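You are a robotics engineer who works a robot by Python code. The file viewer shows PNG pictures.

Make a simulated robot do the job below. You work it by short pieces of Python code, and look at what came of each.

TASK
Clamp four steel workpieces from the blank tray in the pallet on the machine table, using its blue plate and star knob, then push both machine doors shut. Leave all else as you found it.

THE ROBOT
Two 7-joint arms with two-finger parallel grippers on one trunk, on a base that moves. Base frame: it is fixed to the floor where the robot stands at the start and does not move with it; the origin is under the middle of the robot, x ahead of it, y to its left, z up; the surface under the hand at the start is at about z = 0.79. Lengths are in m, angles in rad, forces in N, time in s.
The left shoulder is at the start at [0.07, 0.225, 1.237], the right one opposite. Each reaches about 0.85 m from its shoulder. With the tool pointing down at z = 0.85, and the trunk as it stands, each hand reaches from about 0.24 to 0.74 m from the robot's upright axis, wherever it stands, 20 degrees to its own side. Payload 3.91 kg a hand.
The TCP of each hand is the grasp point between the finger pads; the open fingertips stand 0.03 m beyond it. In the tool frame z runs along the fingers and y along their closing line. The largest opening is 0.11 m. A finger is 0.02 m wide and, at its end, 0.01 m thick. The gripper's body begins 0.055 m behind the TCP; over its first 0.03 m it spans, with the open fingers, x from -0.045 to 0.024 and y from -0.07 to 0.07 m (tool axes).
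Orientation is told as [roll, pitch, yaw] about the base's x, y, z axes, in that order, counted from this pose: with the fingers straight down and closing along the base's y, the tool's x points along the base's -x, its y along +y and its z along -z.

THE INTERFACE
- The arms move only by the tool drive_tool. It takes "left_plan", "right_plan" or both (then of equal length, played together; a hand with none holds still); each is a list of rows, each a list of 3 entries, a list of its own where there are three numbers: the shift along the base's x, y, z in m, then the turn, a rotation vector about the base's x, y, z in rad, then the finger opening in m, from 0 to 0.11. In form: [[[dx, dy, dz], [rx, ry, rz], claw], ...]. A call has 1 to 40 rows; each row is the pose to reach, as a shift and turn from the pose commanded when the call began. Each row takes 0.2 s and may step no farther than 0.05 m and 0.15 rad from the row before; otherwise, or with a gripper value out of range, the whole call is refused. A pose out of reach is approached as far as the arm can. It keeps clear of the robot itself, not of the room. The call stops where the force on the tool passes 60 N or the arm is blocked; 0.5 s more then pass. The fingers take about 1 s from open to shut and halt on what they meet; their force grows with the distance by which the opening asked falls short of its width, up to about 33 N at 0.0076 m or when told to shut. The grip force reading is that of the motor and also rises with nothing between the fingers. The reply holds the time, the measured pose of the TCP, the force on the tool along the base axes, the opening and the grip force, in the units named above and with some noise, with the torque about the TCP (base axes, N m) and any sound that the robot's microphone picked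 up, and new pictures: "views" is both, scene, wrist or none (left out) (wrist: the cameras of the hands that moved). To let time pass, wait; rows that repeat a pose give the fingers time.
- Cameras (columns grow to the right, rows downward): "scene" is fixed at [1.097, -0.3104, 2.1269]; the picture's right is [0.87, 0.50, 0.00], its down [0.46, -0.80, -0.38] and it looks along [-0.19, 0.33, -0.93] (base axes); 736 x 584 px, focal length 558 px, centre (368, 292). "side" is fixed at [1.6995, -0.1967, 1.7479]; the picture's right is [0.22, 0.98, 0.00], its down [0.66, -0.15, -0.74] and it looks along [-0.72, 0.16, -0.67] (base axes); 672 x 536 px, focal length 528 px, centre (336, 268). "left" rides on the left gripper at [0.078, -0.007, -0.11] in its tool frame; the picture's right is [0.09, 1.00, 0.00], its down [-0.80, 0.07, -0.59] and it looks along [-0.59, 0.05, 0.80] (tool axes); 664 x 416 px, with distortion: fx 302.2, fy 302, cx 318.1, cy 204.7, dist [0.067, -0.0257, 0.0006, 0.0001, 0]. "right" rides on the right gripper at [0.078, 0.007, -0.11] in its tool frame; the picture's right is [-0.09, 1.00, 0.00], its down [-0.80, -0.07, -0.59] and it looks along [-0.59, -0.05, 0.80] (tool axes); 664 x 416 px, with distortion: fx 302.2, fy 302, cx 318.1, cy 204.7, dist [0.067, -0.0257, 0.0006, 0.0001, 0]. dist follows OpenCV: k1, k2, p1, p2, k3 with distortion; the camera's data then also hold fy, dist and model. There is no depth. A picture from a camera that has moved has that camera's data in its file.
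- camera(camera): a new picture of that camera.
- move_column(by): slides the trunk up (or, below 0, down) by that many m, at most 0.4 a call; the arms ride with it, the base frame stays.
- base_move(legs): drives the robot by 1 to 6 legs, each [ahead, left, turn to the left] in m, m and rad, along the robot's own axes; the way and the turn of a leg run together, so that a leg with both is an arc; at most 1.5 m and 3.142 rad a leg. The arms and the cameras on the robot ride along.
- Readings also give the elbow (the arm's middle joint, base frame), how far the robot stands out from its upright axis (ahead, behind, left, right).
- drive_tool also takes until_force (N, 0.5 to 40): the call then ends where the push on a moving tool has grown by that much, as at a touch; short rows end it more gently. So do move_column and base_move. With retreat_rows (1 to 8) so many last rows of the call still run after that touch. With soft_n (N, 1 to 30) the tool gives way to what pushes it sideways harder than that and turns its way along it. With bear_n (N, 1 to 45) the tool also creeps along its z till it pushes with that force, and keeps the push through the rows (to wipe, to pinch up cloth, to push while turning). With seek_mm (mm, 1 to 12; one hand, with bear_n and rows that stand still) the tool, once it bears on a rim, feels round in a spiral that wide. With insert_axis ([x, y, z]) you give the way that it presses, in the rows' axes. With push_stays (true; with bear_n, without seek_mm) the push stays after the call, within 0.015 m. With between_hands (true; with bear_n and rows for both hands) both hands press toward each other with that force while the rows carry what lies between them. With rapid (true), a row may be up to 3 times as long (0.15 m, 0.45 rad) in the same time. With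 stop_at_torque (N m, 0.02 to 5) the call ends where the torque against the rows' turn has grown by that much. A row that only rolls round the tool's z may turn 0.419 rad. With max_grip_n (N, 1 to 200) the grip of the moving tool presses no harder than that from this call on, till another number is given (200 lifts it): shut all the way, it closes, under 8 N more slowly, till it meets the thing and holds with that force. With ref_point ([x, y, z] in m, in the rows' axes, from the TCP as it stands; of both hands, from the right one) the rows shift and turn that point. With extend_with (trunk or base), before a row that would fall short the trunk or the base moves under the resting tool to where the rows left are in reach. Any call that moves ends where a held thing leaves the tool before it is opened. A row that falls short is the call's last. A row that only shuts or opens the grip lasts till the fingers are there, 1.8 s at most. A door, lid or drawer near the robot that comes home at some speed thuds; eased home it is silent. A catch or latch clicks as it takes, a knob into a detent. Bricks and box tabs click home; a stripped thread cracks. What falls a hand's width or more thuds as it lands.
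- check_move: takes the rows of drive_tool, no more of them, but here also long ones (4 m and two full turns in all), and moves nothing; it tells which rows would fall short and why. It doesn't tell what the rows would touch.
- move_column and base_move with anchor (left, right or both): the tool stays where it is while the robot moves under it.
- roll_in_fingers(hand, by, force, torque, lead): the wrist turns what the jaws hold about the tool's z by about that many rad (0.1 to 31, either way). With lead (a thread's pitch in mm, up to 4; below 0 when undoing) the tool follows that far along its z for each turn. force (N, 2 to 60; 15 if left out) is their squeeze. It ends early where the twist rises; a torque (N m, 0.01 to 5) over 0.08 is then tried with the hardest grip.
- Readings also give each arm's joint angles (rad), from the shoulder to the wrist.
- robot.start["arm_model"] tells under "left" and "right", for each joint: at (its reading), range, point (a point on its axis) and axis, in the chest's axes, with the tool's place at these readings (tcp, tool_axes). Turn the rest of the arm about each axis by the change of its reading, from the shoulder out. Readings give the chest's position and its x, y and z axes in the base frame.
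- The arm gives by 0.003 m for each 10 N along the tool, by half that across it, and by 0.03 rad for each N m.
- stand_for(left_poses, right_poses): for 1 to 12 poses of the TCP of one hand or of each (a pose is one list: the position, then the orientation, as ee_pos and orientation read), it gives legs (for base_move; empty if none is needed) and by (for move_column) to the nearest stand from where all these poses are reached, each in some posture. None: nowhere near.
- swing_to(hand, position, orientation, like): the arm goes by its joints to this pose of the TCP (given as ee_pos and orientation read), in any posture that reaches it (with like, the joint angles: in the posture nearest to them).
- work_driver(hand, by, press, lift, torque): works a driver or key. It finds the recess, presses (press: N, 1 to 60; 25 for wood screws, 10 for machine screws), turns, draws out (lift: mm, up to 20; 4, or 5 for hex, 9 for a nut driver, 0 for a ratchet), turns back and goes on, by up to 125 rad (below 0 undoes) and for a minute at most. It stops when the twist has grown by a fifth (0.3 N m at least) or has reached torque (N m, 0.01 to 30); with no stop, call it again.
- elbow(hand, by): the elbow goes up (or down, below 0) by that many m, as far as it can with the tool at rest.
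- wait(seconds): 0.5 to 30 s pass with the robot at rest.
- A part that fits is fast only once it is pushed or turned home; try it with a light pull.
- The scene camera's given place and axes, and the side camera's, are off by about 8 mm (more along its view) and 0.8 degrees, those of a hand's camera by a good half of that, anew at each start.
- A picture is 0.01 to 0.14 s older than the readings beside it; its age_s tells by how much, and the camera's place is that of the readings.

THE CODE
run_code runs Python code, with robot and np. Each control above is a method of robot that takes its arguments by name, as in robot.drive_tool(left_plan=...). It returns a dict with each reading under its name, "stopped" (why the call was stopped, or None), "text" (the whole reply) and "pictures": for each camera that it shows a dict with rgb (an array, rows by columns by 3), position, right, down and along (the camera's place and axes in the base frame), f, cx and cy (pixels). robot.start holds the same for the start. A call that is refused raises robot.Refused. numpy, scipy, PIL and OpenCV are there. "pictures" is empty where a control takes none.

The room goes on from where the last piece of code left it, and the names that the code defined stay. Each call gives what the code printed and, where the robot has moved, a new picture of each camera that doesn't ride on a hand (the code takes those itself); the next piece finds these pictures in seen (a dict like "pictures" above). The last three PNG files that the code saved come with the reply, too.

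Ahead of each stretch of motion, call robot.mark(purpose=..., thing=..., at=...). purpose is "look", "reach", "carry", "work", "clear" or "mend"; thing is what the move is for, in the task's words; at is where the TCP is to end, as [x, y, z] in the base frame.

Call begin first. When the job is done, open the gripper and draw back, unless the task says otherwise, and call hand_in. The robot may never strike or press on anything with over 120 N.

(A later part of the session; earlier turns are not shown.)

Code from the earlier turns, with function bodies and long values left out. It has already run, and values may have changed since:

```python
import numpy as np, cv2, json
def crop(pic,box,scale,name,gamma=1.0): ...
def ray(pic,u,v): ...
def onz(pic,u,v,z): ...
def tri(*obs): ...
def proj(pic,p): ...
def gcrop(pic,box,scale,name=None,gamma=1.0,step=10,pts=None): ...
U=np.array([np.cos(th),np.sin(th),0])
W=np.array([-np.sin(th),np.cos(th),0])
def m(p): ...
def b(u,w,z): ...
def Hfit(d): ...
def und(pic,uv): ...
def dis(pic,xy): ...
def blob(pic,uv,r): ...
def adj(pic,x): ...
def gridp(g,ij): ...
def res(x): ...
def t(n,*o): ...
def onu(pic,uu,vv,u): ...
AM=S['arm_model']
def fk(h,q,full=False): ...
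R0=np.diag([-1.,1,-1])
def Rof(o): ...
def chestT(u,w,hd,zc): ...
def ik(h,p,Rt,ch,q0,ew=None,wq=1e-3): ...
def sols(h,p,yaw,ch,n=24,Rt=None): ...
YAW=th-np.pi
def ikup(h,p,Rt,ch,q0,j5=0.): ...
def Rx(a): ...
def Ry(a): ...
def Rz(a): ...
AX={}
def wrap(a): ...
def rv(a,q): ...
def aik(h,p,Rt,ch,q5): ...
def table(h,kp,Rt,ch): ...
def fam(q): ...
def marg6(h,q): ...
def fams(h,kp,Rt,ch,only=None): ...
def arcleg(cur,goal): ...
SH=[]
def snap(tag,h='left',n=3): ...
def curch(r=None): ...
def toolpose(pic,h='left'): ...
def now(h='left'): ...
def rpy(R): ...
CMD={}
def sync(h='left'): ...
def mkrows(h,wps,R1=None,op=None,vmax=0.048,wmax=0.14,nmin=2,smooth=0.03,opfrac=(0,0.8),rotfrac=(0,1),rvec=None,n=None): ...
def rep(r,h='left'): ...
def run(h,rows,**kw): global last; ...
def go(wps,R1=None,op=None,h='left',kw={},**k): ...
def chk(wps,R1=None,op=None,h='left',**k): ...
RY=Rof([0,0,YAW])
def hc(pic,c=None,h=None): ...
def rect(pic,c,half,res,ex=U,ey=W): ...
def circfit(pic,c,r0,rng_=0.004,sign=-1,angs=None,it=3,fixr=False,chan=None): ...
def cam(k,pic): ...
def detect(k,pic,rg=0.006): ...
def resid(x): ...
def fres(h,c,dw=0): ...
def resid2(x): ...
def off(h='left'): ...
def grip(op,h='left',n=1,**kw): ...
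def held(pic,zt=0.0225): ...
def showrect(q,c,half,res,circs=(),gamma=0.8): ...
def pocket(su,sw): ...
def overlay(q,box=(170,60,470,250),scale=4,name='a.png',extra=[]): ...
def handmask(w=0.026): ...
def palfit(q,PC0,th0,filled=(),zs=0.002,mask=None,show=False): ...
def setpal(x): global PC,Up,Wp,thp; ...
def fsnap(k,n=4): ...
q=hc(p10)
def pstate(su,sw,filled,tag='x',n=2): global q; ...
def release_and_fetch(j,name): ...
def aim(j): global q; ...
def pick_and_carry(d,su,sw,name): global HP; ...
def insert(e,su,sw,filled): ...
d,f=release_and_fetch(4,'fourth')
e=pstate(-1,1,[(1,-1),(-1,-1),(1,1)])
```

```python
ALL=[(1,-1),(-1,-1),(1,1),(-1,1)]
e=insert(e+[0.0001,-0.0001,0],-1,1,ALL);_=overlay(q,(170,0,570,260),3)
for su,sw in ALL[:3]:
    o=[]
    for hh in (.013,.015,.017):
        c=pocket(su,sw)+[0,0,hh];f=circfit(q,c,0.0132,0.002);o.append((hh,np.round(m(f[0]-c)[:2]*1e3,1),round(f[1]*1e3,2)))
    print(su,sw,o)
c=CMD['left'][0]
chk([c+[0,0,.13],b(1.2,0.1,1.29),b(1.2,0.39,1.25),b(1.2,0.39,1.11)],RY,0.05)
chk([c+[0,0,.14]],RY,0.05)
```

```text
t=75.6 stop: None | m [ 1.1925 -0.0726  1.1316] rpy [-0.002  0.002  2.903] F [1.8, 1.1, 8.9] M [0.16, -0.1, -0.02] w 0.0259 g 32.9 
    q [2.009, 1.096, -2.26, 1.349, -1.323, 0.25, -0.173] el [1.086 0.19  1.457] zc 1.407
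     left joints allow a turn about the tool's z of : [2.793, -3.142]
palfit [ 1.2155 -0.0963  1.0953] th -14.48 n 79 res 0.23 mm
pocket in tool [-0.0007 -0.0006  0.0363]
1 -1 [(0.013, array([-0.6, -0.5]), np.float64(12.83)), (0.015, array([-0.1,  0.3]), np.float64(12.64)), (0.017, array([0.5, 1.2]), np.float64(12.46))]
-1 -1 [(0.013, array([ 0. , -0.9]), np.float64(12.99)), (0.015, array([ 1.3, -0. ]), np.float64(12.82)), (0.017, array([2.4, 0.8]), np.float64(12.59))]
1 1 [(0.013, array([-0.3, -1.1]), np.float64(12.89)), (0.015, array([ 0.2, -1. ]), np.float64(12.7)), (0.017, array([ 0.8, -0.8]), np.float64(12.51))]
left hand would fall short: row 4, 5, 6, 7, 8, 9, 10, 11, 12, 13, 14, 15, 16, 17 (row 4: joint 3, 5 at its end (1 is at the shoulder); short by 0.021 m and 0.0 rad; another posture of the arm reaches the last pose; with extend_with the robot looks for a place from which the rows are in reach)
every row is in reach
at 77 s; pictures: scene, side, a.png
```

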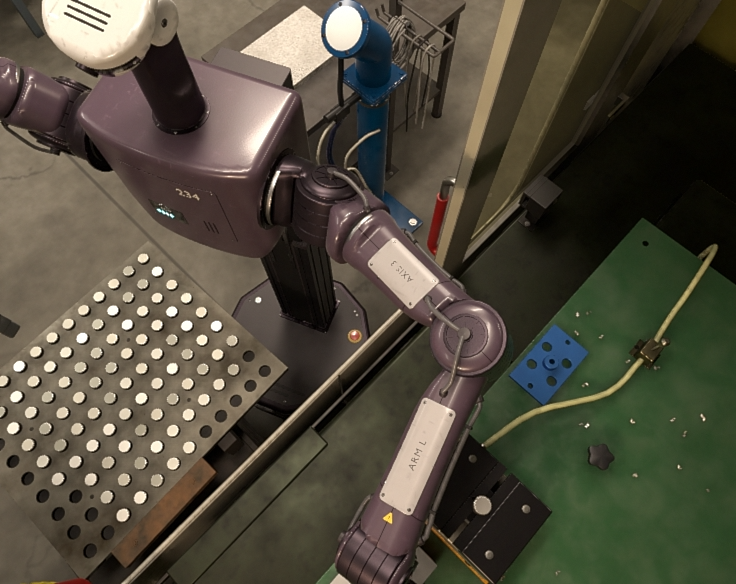

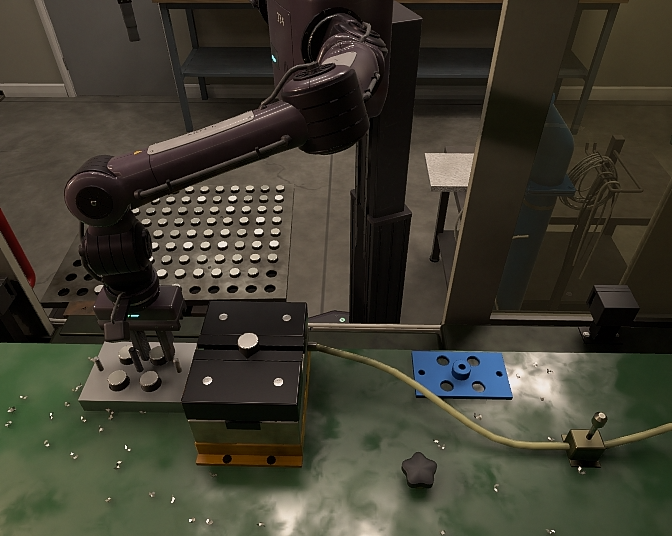

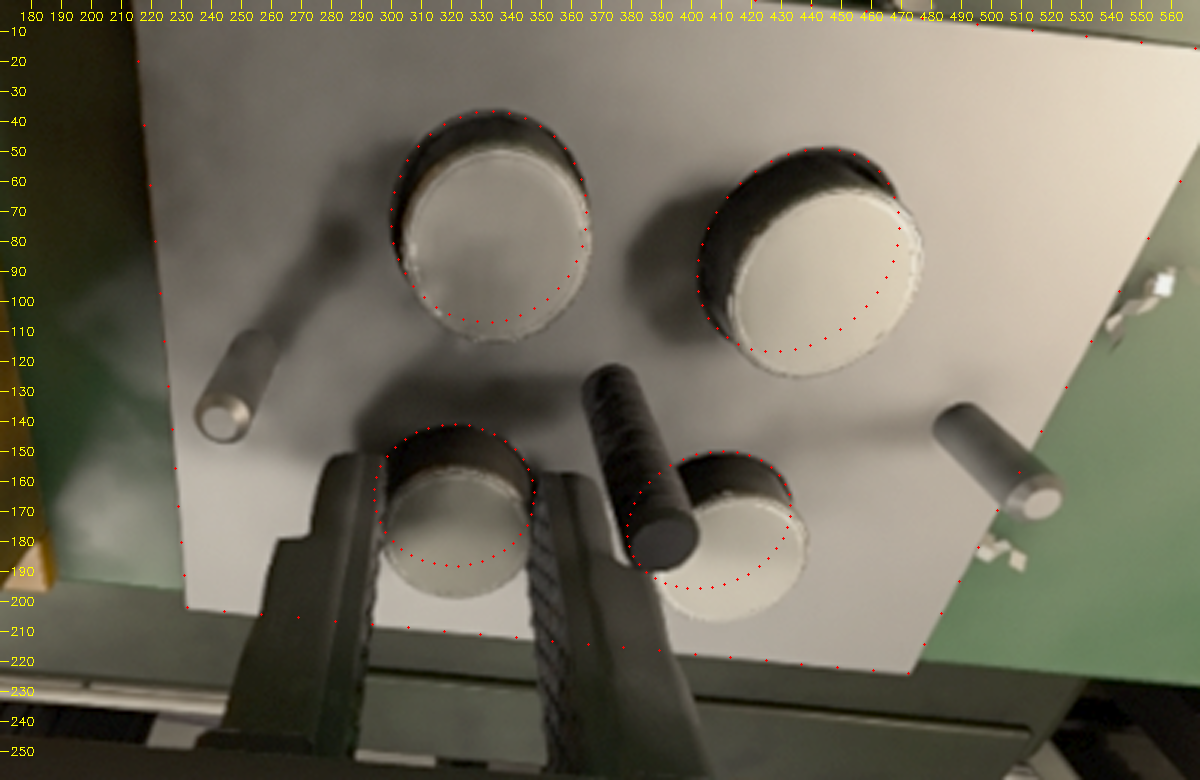

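```python
BOX={'vise':([1.16,0.008,1.0],[1.345,0.165,1.213]),'table':([1.14,-0.9,0.9],[1.9,0.8,1.072]),'stud':([1.205,-0.107,1.0],[1.225,-0.087,1.148]),'pallet':([1.16,-0.175,1.0],[1.272,-0.02,1.125]),
'doorL':([0.875,0.435,0.8],[0.91,1.2,2.2]),'doorR':([0.875,-1.2,0.8],[0.91,-0.45,2.2]),'hL':([0.81,0.49,0.89],[0.88,0.525,1.22]),'hR':([0.805,-0.53,0.89],[0.88,-0.495,1.22]),'hose':([1.19,0.16,1.0],[1.33,0.3,1.155]),'valve':([1.29,0.5,1.0],[1.35,0.56,1.16]),'sill':([0.865,-1.2,0],[1.2,1.2,0.96]),'tray':([0.23,-0.56,0.7],[0.79,0.07,0.802])}
def spheres(h,qj,ch):
    c,Rc=ch;tcp,Rt,pt=fk(h,qj,True);L=[]
    for a in np.linspace(0.2,1,5): L.append((*(pt[1]+(pt[3]-pt[1])*a),.06))
    for a in np.linspace(0.2,1,5): L.append((*(pt[3]+(pt[4]-pt[3])*a),.05))
    L+=[(*pt[5],.05),(*pt[6],.05)]
    for p_,r_ in (((0,.025,.02),.015),((0,-.025,.02),.015),((0,0,-.02),.045),((-.01,.04,-.085),.045),((-.01,-.04,-.085),.045),((.078,0,-.115),.03)): L.append((*(tcp+Rt@p_),r_))
    L=np.array(L);Pw=c+L[:,:3]@Rc.T
    return np.c_[Pw@U,Pw@W,Pw[:,2]],L[:,3],c+Rc@tcp,Rc@Rt
def clear(Pm,r_):
    return {k:(np.linalg.norm(np.maximum(np.maximum(np.array(lo)-Pm,Pm-hi),0),axis=1)-r_).min() for k,(lo,hi) in BOX.items()}
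ch=curch()
def pick(p,Rt,f,q5): return [o for o in aik('left',p,Rt,ch,q5) if fam(o[1])==f][0][1]
pA=b(1.19,-0.085,1.22);pB=b(1.203,0.391,1.21)
qA=pick(pA,RY,'A-u',-1.4);qB=pick(pB,RY,'A+u',1.1);print(qA,qB)
def evalm(qm,n=9,pr=False):
    cost=0
    for a,c_ in((qA,qm),(qm,qB)):
        ss=[spheres('left',a+(c_-a)*s,ch) for s in np.linspace(0,1,n)];Pt=np.array([s[2] for s in ss])
        d=Pt[-1]-Pt[0];dev=np.linalg.norm(np.cross(Pt-Pt[0],d/np.linalg.norm(d)),axis=1).max()
        cl=[clear(s[0],s[1]) for s in ss];mc=np.array([min(c.values()) for c in cl])
        cost+=np.linalg.norm(np.diff(Pt,axis=0),axis=1).sum()+5*np.maximum(0.055-mc[1:-1],0).sum()+3*max(dev-.12,0)+0.03*abs(c_-a).max()+5*max(0,min(Pt[0,2],Pt[-1,2])-Pt[:,2].min()-.01)
        if pr:
            for s,c in zip(ss,cl): k=min(c,key=c.get);print(np.round(m(s[2]),3),'z_tool',np.round(m(s[3][:,2]),2),'el',np.round(s[0][4],2),k,round(c[k],3))
            print('dev',dev)
    return cost
from scipy.optimize import minimize
best=None
rg=np.array(AM['left']['range'])
for q0 in ([0.7,0.5,-0.3,1.5,-0.2,-1.2],[0.9,0.6,-0.5,1.7,-0.2,-0.6]):
    s=minimize(lambda x:evalm(np.r_[x,0]),q0,method='Nelder-Mead',bounds=[(a+.1,c_-.1) for a,c_ in rg[:6]],options=dict(maxfev=600))
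    print(s.fun,s.x)
    if best is None or s.fun<best.fun: best=s
qm=np.r_[best.x,0];evalm(qm,11,True)
```

```text
[ 2.2739  0.9552 -2.4606  1.3009 -1.4     0.4426 -0.1823] [2.364  0.6784 1.3985 1.7069 1.1    0.5291 0.1807]
2.3564756934248328 [-0.3115  1.4728  2.1992  0.1349 -1.1302 -1.7743]
2.082234620976014 [-0.3697  1.251   2.0497  0.1349 -1.3116  1.9071]
[ 1.191 -0.085  1.222] z_tool [ 0. -0. -1.] el [1.07 0.18 1.51] stud 0.041
[ 1.131 -0.167  1.243] z_tool [-0.29 -0.25 -0.92] el [1.08 0.16 1.48] pallet 0.085
[ 1.102 -0.214  1.289] z_tool [-0.54 -0.48 -0.69] el [1.08 0.16 1.44] pallet 0.142
[ 1.118 -0.224  1.346] z_tool [-0.67 -0.66 -0.34] el [1.09 0.17 1.4 ] vise 0.142
[ 1.174 -0.192  1.399] z_tool [-0.63 -0.78  0.05] el [1.09 0.19 1.37] vise 0.113
[ 1.252 -0.117  1.435] z_tool [-0.45 -0.79  0.41] el [1.09 0.21 1.34] vise 0.094
[ 1.326 -0.003  1.453] z_tool [-0.22 -0.69  0.69] el [1.08 0.25 1.32] vise 0.062
[1.374 0.138 1.46 ] z_tool [-0.03 -0.47  0.88] el [1.07 0.28 1.32] vise 0.057
[1.384 0.286 1.46 ] z_tool [ 0.05 -0.18  0.98] el [1.07 0.31 1.32] hose 0.079
[1.36  0.421 1.457] z_tool [0.   0.12 0.99] el [1.06 0.35 1.32] valve 0.073
[1.315 0.528 1.448] z_tool [-0.14  0.38  0.91] el [1.05 0.37 1.34] valve 0.062
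dev 0.21720395055398578
[1.315 0.528 1.448] z_tool [-0.14  0.38  0.91] el [1.05 0.37 1.34] valve 0.062
[1.319 0.522 1.453] z_tool [-0.23  0.38  0.89] el [1.05 0.35 1.31] valve 0.059
[1.324 0.526 1.458] z_tool [-0.27  0.43  0.86] el [1.06 0.32 1.3 ] valve 0.068
[1.325 0.539 1.459] z_tool [-0.29  0.54  0.79] el [1.06 0.29 1.29] valve 0.09
[1.32  0.561 1.452] z_tool [-0.3   0.68  0.67] el [1.07 0.25 1.3 ] vise 0.087
[1.307 0.584 1.428] z_tool [-0.31  0.83  0.46] el [1.08 0.21 1.32] vise 0.08
[1.285 0.599 1.387] z_tool [-0.31  0.94  0.16] el [1.08 0.17 1.36] vise 0.102
[1.26  0.592 1.331] z_tool [-0.3   0.93 -0.21] el [1.08 0.15 1.4 ] valve 0.108
[1.235 0.555 1.27 ] z_tool [-0.25  0.77 -0.59] el [1.08 0.14 1.46] valve 0.085
[1.216 0.485 1.224] z_tool [-0.15  0.44 -0.88] el [1.06 0.14 1.51] valve 0.065
[1.204 0.391 1.21 ] z_tool [ 0. -0. -1.] el [1.04 0.16 1.57] hose 0.059
dev 0.11736788047217331
at 77 s; pictures: none, as the robot has not moved
```

```python
def corridor(pts,f,Rt=RY):
    qs=np.arange(-1.4,1.41,0.2);print(' '*22,' '.join('%3d'%round(10*a) for a in qs))
    for p in pts:
        s=''
        for q5 in qs:
            o=[a for a in aik('left',b(*p),Rt,ch,q5) if fam(a[1])==f];s+=' %3d'%round(100*o[0][0]) if o and o[0][0]>0 else '   .'
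        print('%-22s'%str(p)+s)
corridor([(1.203,.391,1.11),(1.203,.391,1.16),(1.203,.391,1.2),(1.23,.36,1.24),(1.26,.3,1.27),(1.26,.2,1.275),(1.25,.1,1.275),(1.23,0,1.275),(1.215,-.097,1.27),(1.215,-.097,1.2),(1.215,-.097,1.15),(1.37,.31,1.11),(1.35,.27,1.25)],'B-u')
def evalp(Q,n=9,pr=False):
    cost=0
    for a,c_ in zip(Q[:-1],Q[1:]):
        ss=[spheres('left',a+(c_-a)*s,ch) for s in np.linspace(0,1,n)];Pt=np.array([s[2] for s in ss])
        d=Pt[-1]-Pt[0];dev=np.linalg.norm(np.cross(Pt-Pt[0],d/np.linalg.norm(d)),axis=1).max()
        cl=[clear(s[0],s[1]) for s in ss];mc=np.array([min(c.values()) for c in cl])
        rot=sum(np.linalg.norm(cv2.Rodrigues(x[3]@y[3].T)[0]) for x,y in zip(ss[:-1],ss[1:]))
        cost+=np.linalg.norm(np.diff(Pt,axis=0),axis=1).sum()+5*np.maximum(0.06-mc[1:],0).sum()+3*max(dev-.12,0)+0.15*rot+5*max(0,min(Pt[0,2],Pt[-1,2])-Pt[:,2].min()-.02)
        if pr:
            for s,c in zip(ss,cl): k=min(c,key=c.get);print(np.round(m(s[2]),3),'z_tool',np.round(m(s[3][:,2]),2),'yaw %.2f'%rpy(s[3])[2],'el',np.round(s[0][4],2),k,round(c[k],3))
            print('dev',dev)
    return cost
pA=b(1.19,-0.085,1.26);qA=pick(pA,RY,'A-u',-1.42);pB=b(1.203,0.391,1.21);qB=pick(pB,RY,'B-u',0.95);print(qA,qB)
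best=None
for q0 in ([0,1.7,0.4,1.3,-1.3,0.3,-0.5],[0.3,2.0,0.1,1.2,-1.3,0.6,-0.5]):
    s=minimize(lambda x:evalp([qA,x,qB]),q0,method='Nelder-Mead',bounds=[(a+.05,c_-.05) for a,c_ in rg],options=dict(maxfev=700,initial_simplex=np.vstack([q0,q0+0.15*np.eye(7)])))
    print(s.fun,s.x)
    if best is None or s.fun<best.fun: best=s
qm=best.x;evalp([qA,qm,qB],11,True)
```

```text
-14 -12 -10  -8  -6  -4  -2   0   2   4   6   8  10  12  14
(1.203, 0.391, 1.11)     7  27  27  27  26  26  25  25  25  25  25  25  17   .   .
(1.203, 0.391, 1.16)     7  21  19  17  15  13  12  12  12  13  14  15  17  12   .
(1.203, 0.391, 1.2)      7  15  12   8   6   4   3   2   2   3   5   7  10  14   4
(1.23, 0.36, 1.24)       7  18  13   8   4   1   .   .   .   .   .   .   2   5   7
(1.26, 0.3, 1.27)        7  24  16  10   5   0   .   .   .   .   .   .   .   .   .
(1.26, 0.2, 1.275)       7  27  19  11   4   .   .   .   .   .   .   .   .   .   .
(1.25, 0.1, 1.275)       7  27  20  11   2   .   .   .   .   .   .   .   .   .   .
(1.23, 0, 1.275)         7  26  16   7   .   .   .   .   .   .   .   .   .   .   .
(1.215, -0.097, 1.27)    7  12   4   .   .   .   .   .   .   .   .   .   .   .   .
(1.215, -0.097, 1.2)     7  25  16   8   0   .   .   .   .   .   .   .   .   .   .
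(1.215, -0.097, 1.15)    .   9  21  14   6   .   .   .   .   .   .   .   .   .   .
(1.37, 0.31, 1.11)       6  27  47  67  65  60  56  54  52  44  33  21   7   .   .
(1.35, 0.27, 1.25)       7  27  40  34  29  25  22  20  18  18  18  19  21  24   7
[ 2.3911  0.8827 -2.5714  1.2826 -1.42    0.5479 -0.2015] [-0.6504  2.4888 -1.7232  1.7325  0.95    0.595   0.1106]
1.574030351677341 [ 1.4582  1.5316 -1.3662  0.1038 -0.8652  1.5142 -0.0999]
1.4956489487272284 [ 1.5826  1.4515 -1.413   0.091  -0.8396  0.8729 -1.0296]
[ 1.191 -0.085  1.262] z_tool [ 0. -0. -1.] yaw 2.90 el [1.06 0.18 1.54] vise 0.059
[ 1.209 -0.11   1.263] z_tool [-0.06 -0.16 -0.99] yaw 2.88 el [1.07 0.18 1.52] stud 0.077
[ 1.235 -0.125  1.268] z_tool [-0.11 -0.31 -0.95] yaw 2.86 el [1.07 0.18 1.5 ] stud 0.078
[ 1.268 -0.129  1.273] z_tool [-0.12 -0.45 -0.88] yaw 2.87 el [1.08 0.19 1.49] vise 0.089
[ 1.308 -0.119  1.279] z_tool [-0.09 -0.58 -0.81] yaw 2.89 el [1.09 0.2  1.47] vise 0.076
[ 1.352 -0.096  1.283] z_tool [-0.04 -0.69 -0.73] yaw 2.93 el [1.09 0.21 1.45] vise 0.062
[ 1.397 -0.059  1.287] z_tool [ 0.05 -0.77 -0.64] yaw 3.00 el [1.09 0.23 1.44] vise 0.059
[ 1.44  -0.007  1.289] z_tool [ 0.17 -0.81 -0.56] yaw 3.09 el [1.09 0.24 1.43] vise 0.067
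[1.478 0.058 1.29 ] z_tool [ 0.3  -0.83 -0.48] yaw -3.08 el [1.09 0.26 1.42] vise 0.08
[1.507 0.134 1.291] z_tool [ 0.44 -0.8  -0.4 ] yaw -2.95 el [1.09 0.27 1.41] vise 0.101
[1.526 0.218 1.294] z_tool [ 0.58 -0.74 -0.33] yaw -2.80 el [1.09 0.29 1.41] doorL 0.121
dev 0.1195479252044144
[1.526 0.218 1.294] z_tool [ 0.58 -0.74 -0.33] yaw -2.80 el [1.09 0.29 1.41] doorL 0.121
[1.53  0.261 1.26 ] z_tool [ 0.59 -0.65 -0.48] yaw -2.85 el [1.08 0.32 1.4 ] doorL 0.103
[1.525 0.298 1.237] z_tool [ 0.59 -0.55 -0.59] yaw -2.94 el [1.07 0.35 1.41] doorL 0.085
[1.511 0.328 1.22 ] z_tool [ 0.57 -0.46 -0.68] yaw -3.06 el [1.06 0.37 1.43] doorL 0.071
[1.488 0.351 1.207] z_tool [ 0.53 -0.38 -0.76] yaw 3.08 el [1.05 0.38 1.46] doorL 0.062
[1.456 0.37  1.197] z_tool [ 0.47 -0.31 -0.83] yaw 2.96 el [1.04 0.38 1.49] doorL 0.059
[1.415 0.385 1.191] z_tool [ 0.39 -0.24 -0.89] yaw 2.86 el [1.03 0.36 1.53] doorL 0.066
[1.368 0.395 1.189] z_tool [ 0.3  -0.18 -0.94] yaw 2.81 el [1.03 0.33 1.56] hose 0.066
[1.315 0.401 1.193] z_tool [ 0.2  -0.11 -0.97] yaw 2.81 el [1.03 0.29 1.58] hose 0.062
[1.259 0.4   1.2  ] z_tool [ 0.1  -0.06 -0.99] yaw 2.84 el [1.03 0.23 1.59] hose 0.063
[1.204 0.39  1.21 ] z_tool [ 0. -0. -1.] yaw 2.90 el [1.03 0.18 1.59] hose 0.059
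dev 0.12000899217255377
at 77 s; pictures: none, as the robot has not moved
```

```python
corridor([(1.203,.391,1.11),(1.203,.391,1.2),(1.203,.36,1.26),(1.21,.2,1.28),(1.21,.1,1.28),(1.215,0,1.28),(1.215,-.097,1.27),(1.215,-.097,1.2),(1.215,-.097,1.15),(1.37,.31,1.11),(1.35,.27,1.25)],'A+u')
LO=np.array([v[0] for v in BOX.values()]);HI=np.array([v[1] for v in BOX.values()])
def evalq(Q,n=8):
    cost=0
    for a,c_ in zip(Q[:-1],Q[1:]):
        ss=[spheres('left',a+(c_-a)*s,ch) for s in np.linspace(0,1,n)];Pt=np.array([s[2] for s in ss])
        d=Pt[-1]-Pt[0];dev=np.linalg.norm(np.cross(Pt-Pt[0],d/np.linalg.norm(d)),axis=1)
        Pm=np.array([s[0] for s in ss])[:,:,None];mc=np.linalg.norm(np.maximum(np.maximum(LO-Pm,Pm-HI),0),axis=3)-ss[0][1][None,:,None]
        zt=np.array([s[3][2,2] for s in ss])
        cost+=(np.diff(Pt,axis=0)**2).sum()*n*(len(Q)-1)+200*(np.maximum(0.065-mc,0)**2).sum()+50*(np.maximum(dev-.1,0)**2).sum()+1.0*((zt+1)**2).mean()+200*(np.maximum(0,min(Pt[0,2],Pt[-1,2])-Pt[:,2]-.015)**2).sum()
    return cost
pA=b(1.19,-0.085,1.23);qA=pick(pA,RY,'A-u',-1.4);qB=pick(pB,RY,'A+u',1.1)
bd=[(a+.06,c_-.06) for a,c_ in rg[:6]]
s2=minimize(lambda x:evalq([qA,np.r_[x,0],qB]),[1.1,0.9,0.1,0.9,-0.2,-1.3],method='L-BFGS-B',bounds=bd,options=dict(maxiter=40))
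print(s2.fun,s2.x);evalp([qA,np.r_[s2.x,0],qB],9,True)
s3=minimize(lambda x:evalq([qA,np.r_[x[:6],-.05],np.r_[x[6:],.05],qB]),[1.2,0.9,-0.6,1.1,-1.2,-1.2,1.3,0.7,1.0,1.2,1.2,-1.2],method='L-BFGS-B',bounds=bd*2,options=dict(maxiter=40))
print(s3.fun,s3.x);evalp([qA,np.r_[s3.x[:6],-.05],np.r_[s3.x[6:],.05],qB],7,True)
```

```text
-14 -12 -10  -8  -6  -4  -2   0   2   4   6   8  10  12  14
(1.203, 0.391, 1.11)     .   .   .   .   .   .   .   .   1  19  38  59  47  27   7
(1.203, 0.391, 1.2)      .   .   .   .   .   .   .   .   .   9  23  38  47  27   7
(1.203, 0.36, 1.26)      .   .   .   .   .   .   .   .   .   8  19  32  45  27   7
(1.21, 0.2, 1.28)        .   .   .   .   .   .   .   .   8  18  29  40  47  27   7
(1.21, 0.1, 1.28)        .   .   .   .   .   .   3   9  17  25  34  44  47  27   7
(1.215, 0, 1.28)         .   .   .   .   .   .   .   4  12  21  29  39  47  27   7
(1.215, -0.097, 1.27)    .   .   .   .   .   .   .   .   .   1  10  19  30  27   7
(1.215, -0.097, 1.2)     .   .   .   .   .   .   .   .   .   .   9  20  32  27   7
(1.215, -0.097, 1.15)    .   .   .   .   .   .   .   .   .   .   7  19  33  27   7
(1.37, 0.31, 1.11)       .   .   2  12  16  22  28  36  45  48  51  53  47  27   7
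(1.35, 0.27, 1.25)       .   .   .   .   1   5  10  15  20  26  33  40  47  27   7
4.932580519631546 [-0.1439  1.4866  1.7943  0.3991 -1.4061 -1.8726]
[ 1.191 -0.085  1.232] z_tool [ 0. -0. -1.] yaw 2.90 el [1.07 0.18 1.52] stud 0.051
[ 1.205 -0.157  1.242] z_tool [ 0.09 -0.22 -0.97] yaw 2.96 el [1.08 0.17 1.47] stud 0.06
[ 1.257 -0.17   1.259] z_tool [ 0.2  -0.36 -0.91] yaw -3.08 el [1.09 0.18 1.43] stud 0.086
[ 1.338 -0.115  1.267] z_tool [ 0.34 -0.37 -0.86] yaw -2.74 el [1.09 0.2  1.39] vise 0.083
[ 1.414 -0.001  1.263] z_tool [ 0.45 -0.25 -0.86] yaw -2.35 el [1.09 0.23 1.37] vise 0.045
[1.455 0.145 1.258] z_tool [ 0.48 -0.05 -0.88] yaw -1.96 el [1.09 0.27 1.36] vise 0.061
[1.454 0.287 1.263] z_tool [ 0.41  0.13 -0.9 ] yaw -1.61 el [1.08 0.3  1.37] vise 0.105
[1.424 0.395 1.279] z_tool [ 0.28  0.25 -0.93] yaw -1.33 el [1.07 0.33 1.38] doorL 0.094
[1.388 0.456 1.301] z_tool [ 0.14  0.3  -0.94] yaw -1.15 el [1.07 0.35 1.4 ] doorL 0.085
dev 0.18164508188507705
[1.388 0.456 1.301] z_tool [ 0.14  0.3  -0.94] yaw -1.15 el [1.07 0.35 1.4 ] doorL 0.085
[1.447 0.41  1.317] z_tool [ 0.46 -0.14 -0.88] yaw -0.86 el [1.07 0.34 1.37] doorL 0.09
[1.502 0.407 1.374] z_tool [ 0.78 -0.32 -0.53] yaw -0.18 el [1.07 0.31 1.35] doorL 0.105
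[1.525 0.459 1.431] z_tool [ 0.98 -0.15 -0.14] yaw 1.00 el [1.08 0.27 1.34] vise 0.124
[1.504 0.539 1.442] z_tool [0.97 0.24 0.05] yaw 1.60 el [1.09 0.23 1.35] vise 0.109
[1.446 0.599 1.392] z_tool [ 0.79  0.61 -0.09] yaw 1.99 el [1.09 0.19 1.39] vise 0.128
[1.368 0.594 1.303] z_tool [ 0.52  0.71 -0.48] yaw 2.42 el [1.08 0.16 1.44] valve 0.102
[1.286 0.513 1.228] z_tool [ 0.24  0.46 -0.85] yaw 2.80 el [1.07 0.15 1.5 ] valve 0.024
[1.204 0.391 1.21 ] z_tool [ 0. -0. -1.] yaw 2.90 el [1.04 0.16 1.57] hose 0.059
dev 0.13675795989603373
1.7515280304260732 [ 1.4533  0.9844 -0.9826  0.629  -1.4061 -1.5255  0.6583  1.0994  1.4642  0.7343  1.4061 -1.9471]
[ 1.191 -0.085  1.232] z_tool [ 0. -0. -1.] yaw 2.90 el [1.07 0.18 1.52] stud 0.051
[ 1.242 -0.123  1.251] z_tool [ 0.26 -0.08 -0.96] yaw 2.98 el [1.07 0.17 1.5 ] stud 0.069
[ 1.293 -0.139  1.275] z_tool [ 0.48 -0.1  -0.87] yaw 3.14 el [1.07 0.16 1.48] stud 0.114
[ 1.343 -0.129  1.297] z_tool [ 0.64 -0.04 -0.76] yaw -2.90 el [1.08 0.15 1.46] vise 0.115
[ 1.385 -0.092  1.31 ] z_tool [ 0.75  0.11 -0.66] yaw -2.60 el [1.08 0.15 1.44] vise 0.101
[ 1.415 -0.033  1.311] z_tool [ 0.76  0.33 -0.56] yaw -2.29 el [1.08 0.15 1.42] vise 0.086
[1.428 0.04  1.304] z_tool [ 0.69  0.57 -0.46] yaw -1.98 el [1.08 0.15 1.4 ] vise 0.063
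dev 0.11425968714082396
[1.428 0.04  1.304] z_tool [ 0.69  0.57 -0.46] yaw -1.98 el [1.08 0.15 1.4 ] vise 0.063
[1.452 0.043 1.31 ] z_tool [ 0.6   0.49 -0.63] yaw -1.50 el [1.09 0.16 1.38] vise 0.08
[1.469 0.089 1.314] z_tool [ 0.45  0.38 -0.81] yaw -1.05 el [1.09 0.18 1.37] vise 0.11
[1.47  0.158 1.299] z_tool [ 0.28  0.16 -0.95] yaw -0.43 el [1.09 0.2  1.35] vise 0.1
[1.453 0.226 1.27 ] z_tool [ 0.18 -0.17 -0.97] yaw 0.23 el [1.09 0.22 1.34] vise 0.095
[1.427 0.279 1.241] z_tool [ 0.24 -0.5  -0.83] yaw 0.77 el [1.08 0.24 1.33] hose 0.085
[1.406 0.323 1.223] z_tool [ 0.46 -0.68 -0.57] yaw 1.34 el [1.08 0.26 1.31] hose 0.065
dev 0.05759387587788687
[1.406 0.323 1.223] z_tool [ 0.46 -0.68 -0.57] yaw 1.34 el [1.08 0.26 1.31] hose 0.065
[1.428 0.335 1.224] z_tool [ 0.59 -0.5  -0.63] yaw 1.48 el [1.08 0.22 1.33] hose 0.076
[1.435 0.36  1.232] z_tool [ 0.68 -0.28 -0.67] yaw 1.71 el [1.09 0.19 1.36] hose 0.086
[1.416 0.391 1.237] z_tool [ 0.68 -0.06 -0.73] yaw 2.03 el [1.09 0.16 1.4 ] hose 0.098
[1.368 0.415 1.232] z_tool [ 0.55  0.09 -0.83] yaw 2.39 el [1.08 0.14 1.45] valve 0.08
[1.295 0.416 1.219] z_tool [ 0.31  0.11 -0.94] yaw 2.70 el [1.06 0.15 1.51] valve 0.057
[1.204 0.391 1.21 ] z_tool [ 0. -0. -1.] yaw 2.90 el [1.04 0.16 1.57] hose 0.059
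dev 0.07611586600024114
at 77 s; pictures: none, as the robot has not moved
```

```python
pS=b(1.19,-0.075,1.24);pE=b(1.203,0.391,1.2)
def swivel(qj):
    pt=fk('left',qj,True)[2];n=pt[5]-pt[1];n/=np.linalg.norm(n);dn=np.array([0,0,-1.])+n[2]*n;dn/=np.linalg.norm(dn);e=pt[3]-pt[1];return np.arctan2(e@np.cross(n,dn),e@dn)
def cst(x):
    Q=[np.r_[a,0] for a in x.reshape(-1,6)];a=spheres('left',Q[0],ch);c_=spheres('left',Q[-1],ch)
    return evalq(Q)+4*(np.sum((a[2]-pS)**2)+np.sum((c_[2]-pE)**2))+20*max(0,1.6-swivel(Q[0]))**2+20*max(0,swivel(Q[-1])+1.5)**2+300*sum(max(0,1.29-spheres('left',k,ch)[2][2])**2 for k in Q[:-1])+20*max(0,Q[0][1]-1.15)**2
s2=minimize(cst,[1.7,1.0,-1.9,1.0,-1.2,0.0, 0.6,0.8,0.7,1.0,0,-1.4, 1.6,0.6,1.7,1.1,1.2,0],method='L-BFGS-B',bounds=bd*3,options=dict(maxiter=40))
print(s2.fun,s2.x.reshape(-1,6));evalp([np.r_[a,0] for a in s2.x.reshape(-1,6)],7,True)
s1=minimize(cst,[1.6,1.1,-1.7,0.5,-0.7,-0.2, 1.5,1.0,1.7,0.5,0.7,-0.2],method='L-BFGS-B',bounds=bd*2,options=dict(maxiter=40))
print(s1.fun,s1.x.reshape(-1,6));evalp([np.r_[a,0] for a in s1.x.reshape(-1,6)],9,True)
```

```text
0.6606823209523015 [[ 1.6278  0.8243 -0.3348  0.2006 -1.3362 -1.8811]
 [ 1.4953  1.1597  0.7373  0.3201  1.2833 -1.6842]
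 [ 1.6958  1.251   0.9737  0.0949  1.4061 -0.585 ]]
[1.387 0.026 1.312] z_tool [ 0.34  0.47 -0.82] yaw -1.81 el [1.07 0.12 1.44] vise 0.065
[1.402 0.035 1.308] z_tool [ 0.16  0.3  -0.94] yaw -1.38 el [1.08 0.14 1.43] vise 0.064
[1.421 0.053 1.308] z_tool [ 0.05  0.06 -1.  ] yaw -0.93 el [1.08 0.16 1.43] vise 0.08
[1.439 0.084 1.309] z_tool [ 0.01 -0.19 -0.98] yaw -0.44 el [1.09 0.17 1.43] vise 0.104
[1.451 0.124 1.307] z_tool [ 0.05 -0.42 -0.91] yaw 0.04 el [1.09 0.19 1.42] vise 0.104
[1.451 0.166 1.299] z_tool [ 0.14 -0.58 -0.8 ] yaw 0.48 el [1.09 0.21 1.42] vise 0.094
[1.44  0.203 1.29 ] z_tool [ 0.25 -0.68 -0.69] yaw 0.94 el [1.09 0.23 1.41] vise 0.082
dev 0.034109960989085426
[1.44  0.203 1.29 ] z_tool [ 0.25 -0.68 -0.69] yaw 0.94 el [1.09 0.23 1.41] vise 0.082
[1.445 0.223 1.269] z_tool [ 0.28 -0.59 -0.75] yaw 1.06 el [1.09 0.24 1.42] vise 0.085
[1.447 0.242 1.249] z_tool [ 0.3  -0.5  -0.81] yaw 1.15 el [1.09 0.24 1.42] vise 0.093
[1.446 0.261 1.231] z_tool [ 0.3  -0.4  -0.87] yaw 1.23 el [1.09 0.25 1.42] hose 0.096
[1.443 0.28  1.215] z_tool [ 0.28 -0.3  -0.91] yaw 1.30 el [1.09 0.26 1.42] hose 0.086
[1.437 0.297 1.203] z_tool [ 0.26 -0.19 -0.95] yaw 1.35 el [1.09 0.26 1.43] hose 0.076
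[1.431 0.314 1.193] z_tool [ 0.23 -0.08 -0.97] yaw 1.39 el [1.09 0.27 1.43] hose 0.068
dev 0.013189832231419854
0.4774047841609367 [[ 1.6833  0.8053  0.1504  0.0949 -0.4304 -1.9471]
 [ 1.6864  1.3613 -0.0285  0.0949  0.5426 -1.9471]]
[ 1.354 -0.031  1.311] z_tool [-0.18 -0.01 -0.98] yaw -1.07 el [1.07 0.12 1.45] vise 0.067
[1.371 0.012 1.307] z_tool [-0.21 -0.04 -0.98] yaw -0.89 el [1.08 0.14 1.45] vise 0.064
[1.385 0.055 1.303] z_tool [-0.23 -0.07 -0.97] yaw -0.70 el [1.08 0.16 1.45] vise 0.063
[1.395 0.1   1.298] z_tool [-0.24 -0.11 -0.96] yaw -0.52 el [1.09 0.18 1.44] vise 0.065
[1.402 0.145 1.293] z_tool [-0.24 -0.15 -0.96] yaw -0.33 el [1.09 0.2  1.44] vise 0.063
[1.406 0.191 1.288] z_tool [-0.23 -0.2  -0.95] yaw -0.14 el [1.09 0.22 1.44] vise 0.07
[1.405 0.237 1.283] z_tool [-0.21 -0.24 -0.95] yaw 0.05 el [1.09 0.24 1.44] vise 0.081
[1.402 0.283 1.278] z_tool [-0.19 -0.27 -0.94] yaw 0.25 el [1.09 0.26 1.44] hose 0.1
[1.395 0.328 1.273] z_tool [-0.15 -0.3  -0.94] yaw 0.44 el [1.09 0.28 1.43] hose 0.099
dev 0.028216692522603417
at 77 s; pictures: none, as the robot has not moved
```

```python
b0=list(bd);b0[2]=(-2.45,-1.9);b0[3]=(0.7,2);b0[5]=(-0.3,1)
b1=list(bd);b1[3]=(0.4,2)
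b2=list(bd);b2[2]=(1.5,2.3);b2[3]=(0.7,2);b2[5]=(-0.3,1)
s2=minimize(cst,[1.7,1.0,-1.9,1.0,-1.2,0.0, 1.0,0.9,0.2,0.7,0,-1.4, 1.6,0.8,1.7,0.9,1.2,0],method='L-BFGS-B',bounds=b0+b1+b2,options=dict(maxiter=40))
print(s2.fun,s2.x.reshape(-1,6));evalp([np.r_[a,0] for a in s2.x.reshape(-1,6)],7,True)
```

```text
1.4256810753241047 [[ 2.0429  1.1536 -1.9     0.7    -1.4061 -0.3   ]
 [ 0.4788  1.4227  1.482   0.4    -0.5716 -1.6891]
 [ 1.5859  1.0951  1.5     0.7033  1.3158 -0.3   ]]
[1.427 0.037 1.288] z_tool [ 0.48  0.03 -0.88] yaw -2.39 el [1.09 0.21 1.46] vise 0.073
[1.462 0.019 1.31 ] z_tool [ 0.58 -0.11 -0.81] yaw -2.19 el [1.09 0.22 1.44] vise 0.101
[1.499 0.062 1.329] z_tool [ 0.64 -0.12 -0.76] yaw -1.91 el [1.09 0.23 1.42] vise 0.125
[1.524 0.151 1.332] z_tool [ 0.64 -0.05 -0.77] yaw -1.55 el [1.09 0.25 1.4 ] doorL 0.137
[1.521 0.257 1.319] z_tool [ 0.55 -0.   -0.83] yaw -1.13 el [1.09 0.28 1.39] doorL 0.126
[1.491 0.346 1.3  ] z_tool [ 0.41 -0.05 -0.91] yaw -0.70 el [1.08 0.31 1.38] doorL 0.11
[1.446 0.399 1.288] z_tool [ 0.26 -0.24 -0.94] yaw -0.36 el [1.07 0.33 1.39] doorL 0.096
dev 0.10033917369772315
[1.446 0.399 1.288] z_tool [ 0.26 -0.24 -0.94] yaw -0.36 el [1.07 0.33 1.39] doorL 0.096
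[1.497 0.395 1.301] z_tool [ 0.53 -0.37 -0.76] yaw 0.11 el [1.08 0.32 1.38] doorL 0.104
[1.532 0.415 1.306] z_tool [ 0.73 -0.32 -0.6 ] yaw 0.61 el [1.08 0.3  1.37] doorL 0.114
[1.542 0.441 1.289] z_tool [ 0.82 -0.16 -0.55] yaw 1.02 el [1.09 0.28 1.37] doorL 0.126
[1.525 0.451 1.249] z_tool [ 0.78 -0.02 -0.62] yaw 1.35 el [1.09 0.26 1.38] valve 0.099
[1.485 0.429 1.203] z_tool [ 0.63  0.03 -0.78] yaw 1.64 el [1.09 0.24 1.39] valve 0.08
[1.425 0.376 1.174] z_tool [ 0.38 -0.05 -0.92] yaw 1.86 el [1.09 0.22 1.41] table 0.061
dev 0.1012814088360894
at 77 s; pictures: none, as the robot has not moved
```

```python
c=CMD['left'][0].copy()
Rt1=rv(W,-0.38)@Rof([0,0,YAW+0.35]);wp=[c+[0,0,.085],b(1.25,-0.07,1.27),b(1.37,-0.02,1.295)]
txt=robot.check_move(left_plan=mkrows('left',wp,Rt1,0.045,smooth=0.015,rotfrac=(0.25,1),opfrac=(0.4,1)))['text'];print(txt,m(Rt1[:,2]))
if 'every row' in txt:
    robot.mark(purpose='clear',thing='fourth steel workpiece in the pallet',at=(c+[0,0,.08]).tolist())
    grip(0.037)
    robot.mark(purpose='reach',thing='blue plate',at=b(1.203,0.391,1.11).tolist())
    r=go(wp,Rt1,0.045,smooth=0.015,rotfrac=(0.25,1),opfrac=(0.4,1))
    p11=snap('overvise');gcrop(p11,(0,0,664,300),2,'a.png',0.7,20)
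    ch=curch();qA=np.array(r['left_joint angles'])
    def cst2(x):
        Q=[qA]+[np.r_[a,0] for a in x.reshape(-1,6)];c_=spheres('left',Q[-1],ch)
        far=sum(max(0,spheres('left',a+(e_-a)*s,ch)[2]@U-1.48)**2 for a,e_ in zip(Q[:-1],Q[1:]) for s in(.33,.66,1))
        return evalq(Q)+5*np.sum((c_[2]-pE)**2)+100*far+300*max(0,1.2-c_[2][2])**2
    b2=list(bd);b2[2]=(1.5,2.35);b2[3]=(0.75,2);b2[5]=(0.35,1);b2[4]=(0.8,1.3)
    s2=minimize(cst2,[0.6,1.3,1.2,0.5,-.4,-1.6, 1.8,1.0,1.9,0.9,1.2,0.4],method='L-BFGS-B',bounds=b1+b2,options=dict(maxiter=40))
    print(s2.fun,s2.x.reshape(-1,6));evalp([qA]+[np.r_[a,0] for a in s2.x.reshape(-1,6)],7,True)
    s3=minimize(cst2,[1.45,0.98,-0.98,0.63,-1.35,-1.5,0.66,1.1,1.46,0.73,1.35,-1.8, 2.0,0.9,1.8,1.1,1.2,0.4],method='L-BFGS-B',bounds=b1+b1+b2,options=dict(maxiter=40))
    print(s3.fun,s3.x.reshape(-1,6));evalp([qA]+[np.r_[a,0] for a in s3.x.reshape(-1,6)],5,True)
```

```text
every row is in reach [ 0.3709  0.     -0.9287]
t=79.8 stop: None | m [ 1.192  -0.0747  1.1323] rpy [-0.006 -0.002  2.903] F [-0.3, 0.2, -0.4] M [-0.03, 0.01, 0.01] w 0.0369 g 0.0 
    q [2.012, 1.096, -2.258, 1.353, -1.332, 0.251, -0.173] el [1.086 0.19  1.457] zc 1.4063
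     left_mean force : [0.56, 0.38, -0.6]
     right_mean force : [0.07, 0.03, -0.08]
     left joints allow a turn about the tool's z of : [2.793, -3.142]
t=82.1 stop: None | m [ 1.3699 -0.0196  1.2934] rpy [ 0.139  0.356 -3.008] F [0.7, -0.2, 0.4] M [-0.03, 0.01, 0.0] w 0.046 g 0.2 
    q [2.344, 1.005, -2.496, 0.913, -1.388, 0.14, -0.262] el [1.07  0.196 1.517] zc 1.4061
     left joints allow a turn about the tool's z of : [2.618, -3.316]
2.514019351253729 [[ 0.1532  1.1994  0.5956  1.1707  0.2243 -1.9471]
 [ 1.5677  0.1718  1.5     1.6835  0.8     0.35  ]]
[ 1.367 -0.014  1.296] z_tool [ 0.37 -0.01 -0.93] yaw -3.01 el [1.07 0.2  1.51] vise 0.05
[ 1.376 -0.137  1.276] z_tool [ 0.56 -0.24 -0.79] yaw -2.96 el [1.08 0.17 1.46] vise 0.098
[ 1.394 -0.191  1.289] z_tool [ 0.72 -0.36 -0.59] yaw -2.61 el [1.09 0.17 1.41] vise 0.13
[ 1.438 -0.149  1.313] z_tool [ 0.87 -0.21 -0.44] yaw -2.15 el [1.09 0.19 1.37] vise 0.113
[ 1.478 -0.021  1.324] z_tool [ 0.89  0.15 -0.43] yaw -1.61 el [1.09 0.22 1.33] vise 0.088
[1.473 0.143 1.323] z_tool [ 0.67  0.49 -0.56] yaw -0.98 el [1.08 0.26 1.31] vise 0.091
[1.417 0.279 1.328] z_tool [ 0.3   0.58 -0.76] yaw -0.30 el [1.07 0.3  1.31] doorL 0.109
dev 0.11413514507527128
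[1.417 0.279 1.328] z_tool [ 0.3   0.58 -0.76] yaw -0.30 el [1.07 0.3  1.31] doorL 0.109
[1.47  0.251 1.362] z_tool [ 0.67  0.23 -0.7 ] yaw -0.13 el [1.06 0.26 1.28] vise 0.09
[1.496 0.264 1.413] z_tool [ 0.9   0.09 -0.43] yaw 0.65 el [1.06 0.21 1.26] vise 0.061
[1.489 0.314 1.434] z_tool [ 0.95  0.23 -0.19] yaw 1.39 el [1.05 0.14 1.27] vise 0.064
[1.453 0.362 1.397] z_tool [ 0.85  0.5  -0.18] yaw 1.78 el [1.03 0.08 1.3 ] vise 0.09
[1.393 0.365 1.323] z_tool [ 0.63  0.68 -0.38] yaw 2.07 el [1.01 0.02 1.34] hose 0.122
[1.312 0.313 1.257] z_tool [ 0.33  0.7  -0.63] yaw 2.27 el [ 0.97 -0.02  1.41] hose 0.057
dev 0.1049080853811628
0.7718525080371956 [[ 1.4664  1.0597 -0.6235  0.4068 -1.4061 -1.5575]
 [ 0.8085  1.1286  0.9014  0.5963  1.4061 -1.9471]
 [ 1.8244  0.8243  1.5     0.9051  1.3     0.6381]]
[ 1.367 -0.014  1.296] z_tool [ 0.37 -0.01 -0.93] yaw -3.01 el [1.07 0.2  1.51] vise 0.05
[ 1.403 -0.041  1.328] z_tool [ 0.57 -0.   -0.82] yaw -2.76 el [1.08 0.18 1.49] vise 0.097
[ 1.432 -0.019  1.34 ] z_tool [ 0.66  0.11 -0.75] yaw -2.41 el [1.08 0.17 1.46] vise 0.118
[1.447 0.044 1.322] z_tool [ 0.61  0.32 -0.73] yaw -2.07 el [1.09 0.17 1.43] vise 0.104
[1.437 0.127 1.28 ] z_tool [ 0.43  0.54 -0.72] yaw -1.79 el [1.09 0.18 1.41] vise 0.065
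dev 0.07628118631535392
[1.437 0.127 1.28 ] z_tool [ 0.43  0.54 -0.72] yaw -1.79 el [1.09 0.18 1.41] vise 0.065
[1.467 0.143 1.28 ] z_tool [ 0.32  0.45 -0.84] yaw -1.10 el [1.09 0.19 1.39] vise 0.092
[1.464 0.194 1.268] z_tool [ 0.14  0.23 -0.96] yaw -0.37 el [1.09 0.21 1.37] vise 0.095
[1.438 0.241 1.244] z_tool [ 0.08 -0.15 -0.99] yaw 0.43 el [1.09 0.23 1.35] vise 0.086
[1.415 0.272 1.229] z_tool [ 0.27 -0.49 -0.83] yaw 1.16 el [1.09 0.25 1.34] hose 0.068
dev 0.03808438173699564
[1.415 0.272 1.229] z_tool [ 0.27 -0.49 -0.83] yaw 1.16 el [1.09 0.25 1.34] hose 0.068
[1.444 0.311 1.219] z_tool [ 0.43 -0.22 -0.88] yaw 1.35 el [1.09 0.22 1.35] hose 0.086
[1.444 0.351 1.214] z_tool [ 0.44  0.07 -0.9 ] yaw 1.62 el [1.09 0.19 1.37] hose 0.086
[1.41  0.373 1.211] z_tool [ 0.27  0.32 -0.91] yaw 1.89 el [1.09 0.16 1.41] hose 0.08
[1.351 0.369 1.225] z_tool [-0.03  0.48 -0.88] yaw 2.07 el [1.08 0.15 1.45] hose 0.063
dev 0.06935756139165881
at 82 s; pictures: scene, side, a.png
```

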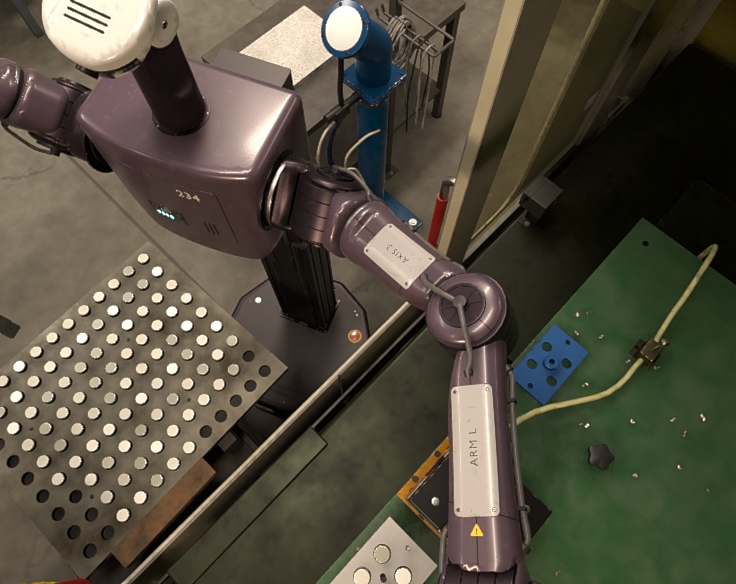

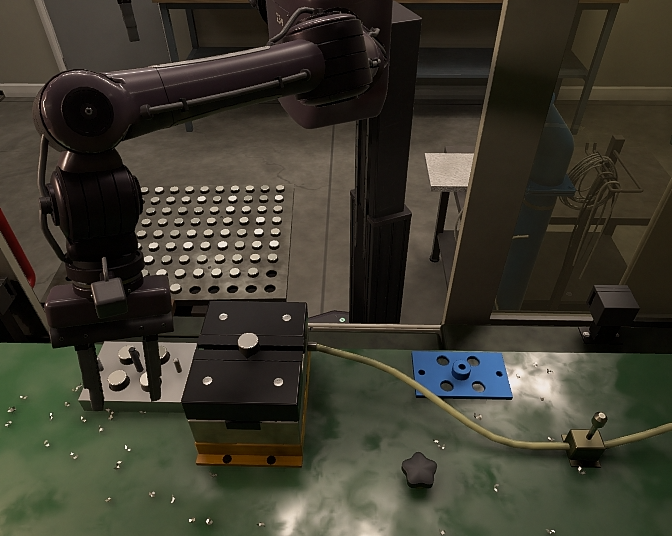

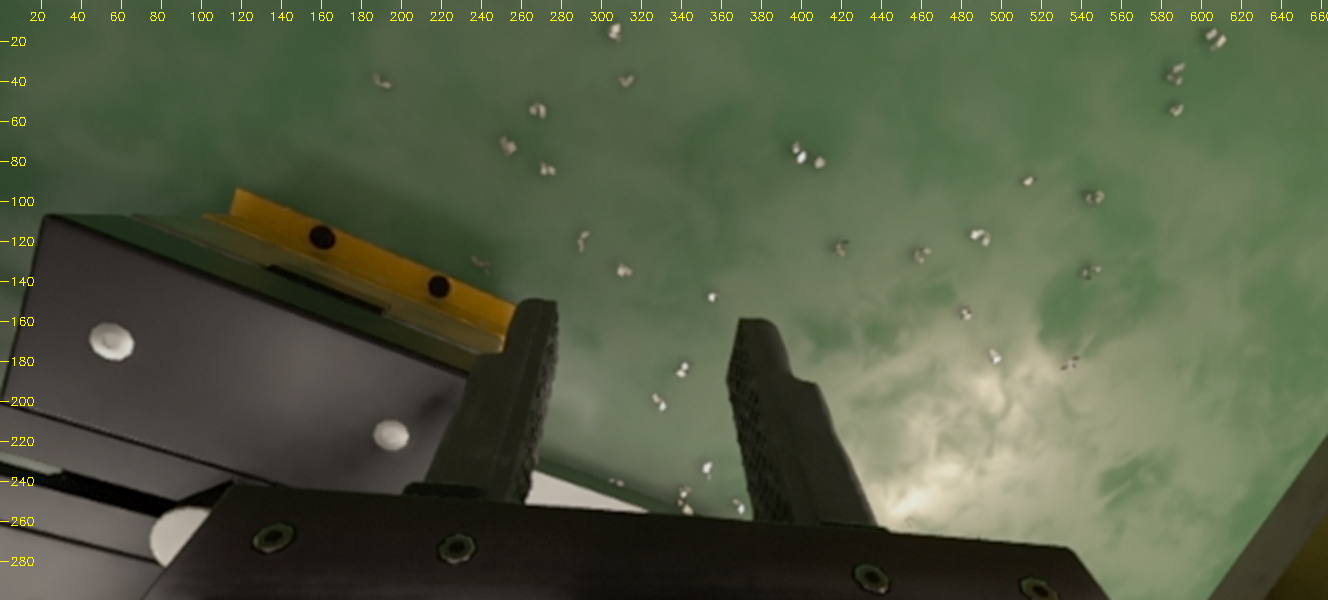

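```python
fk_old=fk
def fk_ideal(h,qj,full=False):
    sg=1 if h=='left' else -1;A=AX[h]
    offs=[(0,sg*.07,0),(0,0,-.09),(.02,0,-.21),(-.02,0,-.285),(0,0,-.075),(0,0,-.055),(0,0,-.135)]
    p=np.array([.065,sg*.155,0]);R=np.eye(3);pts=[]
    for i in range(7):
        pts.append(p);R=R@rv(A[i],qj[i]);p=p+R@offs[i]
    return (p,R@R0,np.array(pts)) if full else (p,R@R0)
for qq,pp in (([2.344,1.005,-2.496,0.913,-1.388,0.14,-0.262],[1.37,-.02,1.295]),([2.012,1.096,-2.258,1.353,-1.332,0.251,-0.173],[1.192,-.0737,1.132]),([1.143,0.058,-2.133,1.122,-0.874,-0.157,0.744],[.7345,-.1748,.822])):
    print([m(ch[0]+ch[1]@f_('left',qq)[0])-pp for f_ in(fk_old,fk_ideal)])
fk=fk_ideal
qB=pick(pB,RY,'A+u',1.1)
b1=[(a+.12,c_-.12) for a,c_ in rg[:6]];b1[3]=(0.55,2)
def cst3(x):
    Q=[qA]+[np.r_[a,k] for a,k in zip(x.reshape(-1,6),(-.15,0))]+[qB]
    far=sum(max(0,spheres('left',a+(e_-a)*s,ch)[2]@U-1.47)**2 for a,e_ in zip(Q[:-1],Q[1:]) for s in(.33,.66,1))
    return evalq(Q)+100*far
s3=minimize(cst3,[1.4664,1.0597,-0.6235,0.55,-1.34,-1.5575,0.8085,1.1286,0.9014,0.6,1.34,-1.88],method='L-BFGS-B',bounds=b1*2,options=dict(maxiter=50))
QS=[qA]+[np.r_[a,k] for a,k in zip(s3.x.reshape(-1,6),(-.15,0))]+[qB];print(s3.fun,np.array(QS));evalp(QS,7,True)
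```

```text
[array([-0.0032,  0.0058,  0.001 ]), array([-0.004 ,  0.0065, -0.0006])]
[array([-0.0024,  0.0041,  0.0029]), array([-0.0034,  0.0054,  0.0012])]
[array([-0.0007,  0.0038,  0.0017]), array([-0.0018,  0.0061,  0.0002])]
1.1996653318566635 [[ 2.344   1.005  -2.496   0.913  -1.388   0.14   -0.262 ]
 [ 1.3023  1.0995 -0.4692  0.55   -1.3461 -1.6559 -0.15  ]
 [ 0.6717  1.0962  1.5153  0.7647  1.3461 -1.8871  0.    ]
 [ 2.3705  0.6777  1.3915  1.709   1.1     0.5315  0.1757]]
[ 1.366 -0.014  1.294] z_tool [ 0.37 -0.   -0.93] yaw -3.01 el [1.07 0.2  1.51] vise 0.048
[ 1.387 -0.044  1.308] z_tool [ 0.52 -0.02 -0.86] yaw -2.91 el [1.08 0.18 1.49] vise 0.075
[ 1.407 -0.051  1.32 ] z_tool [ 0.62  0.02 -0.78] yaw -2.74 el [1.08 0.18 1.47] vise 0.097
[ 1.427 -0.032  1.324] z_tool [ 0.68  0.1  -0.73] yaw -2.52 el [1.09 0.17 1.45] vise 0.104
[1.443 0.01  1.319] z_tool [ 0.68  0.24 -0.69] yaw -2.28 el [1.09 0.18 1.43] vise 0.098
[1.449 0.07  1.304] z_tool [ 0.61  0.42 -0.67] yaw -2.05 el [1.09 0.18 1.4 ] vise 0.084
[1.443 0.141 1.285] z_tool [ 0.47  0.59 -0.65] yaw -1.84 el [1.09 0.19 1.38] vise 0.065
dev 0.07005328960559486
[1.443 0.141 1.285] z_tool [ 0.47  0.59 -0.65] yaw -1.84 el [1.09 0.19 1.38] vise 0.065
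[1.46  0.145 1.292] z_tool [ 0.38  0.47 -0.8 ] yaw -1.37 el [1.09 0.2  1.37] vise 0.089
[1.468 0.174 1.294] z_tool [ 0.28  0.27 -0.92] yaw -0.90 el [1.09 0.21 1.36] vise 0.109
[1.465 0.217 1.285] z_tool [ 0.2   0.01 -0.98] yaw -0.33 el [1.09 0.22 1.35] vise 0.104
[1.451 0.262 1.265] z_tool [ 0.2  -0.29 -0.94] yaw 0.24 el [1.09 0.23 1.34] vise 0.1
[1.43  0.301 1.24 ] z_tool [ 0.29 -0.54 -0.79] yaw 0.73 el [1.08 0.25 1.32] hose 0.088
[1.408 0.335 1.218] z_tool [ 0.48 -0.66 -0.58] yaw 1.25 el [1.08 0.26 1.31] hose 0.064
dev 0.04229899498503285
[1.408 0.335 1.218] z_tool [ 0.48 -0.66 -0.58] yaw 1.25 el [1.08 0.26 1.31] hose 0.064
[1.429 0.348 1.218] z_tool [ 0.62 -0.47 -0.63] yaw 1.43 el [1.08 0.22 1.33] hose 0.077
[1.434 0.372 1.224] z_tool [ 0.69 -0.25 -0.68] yaw 1.69 el [1.09 0.19 1.36] hose 0.084
[1.413 0.399 1.229] z_tool [ 0.67 -0.04 -0.74] yaw 2.02 el [1.09 0.16 1.4 ] hose 0.094
[1.365 0.418 1.226] z_tool [ 0.54  0.11 -0.84] yaw 2.38 el [1.08 0.14 1.45] valve 0.073
[1.292 0.417 1.216] z_tool [ 0.3   0.12 -0.95] yaw 2.70 el [1.06 0.14 1.51] valve 0.054
[1.203 0.392 1.21 ] z_tool [-0. -0. -1.] yaw 2.90 el [1.04 0.16 1.57] hose 0.06
dev 0.06903340332671357
at 82 s; pictures: none, as the robot has not moved
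```

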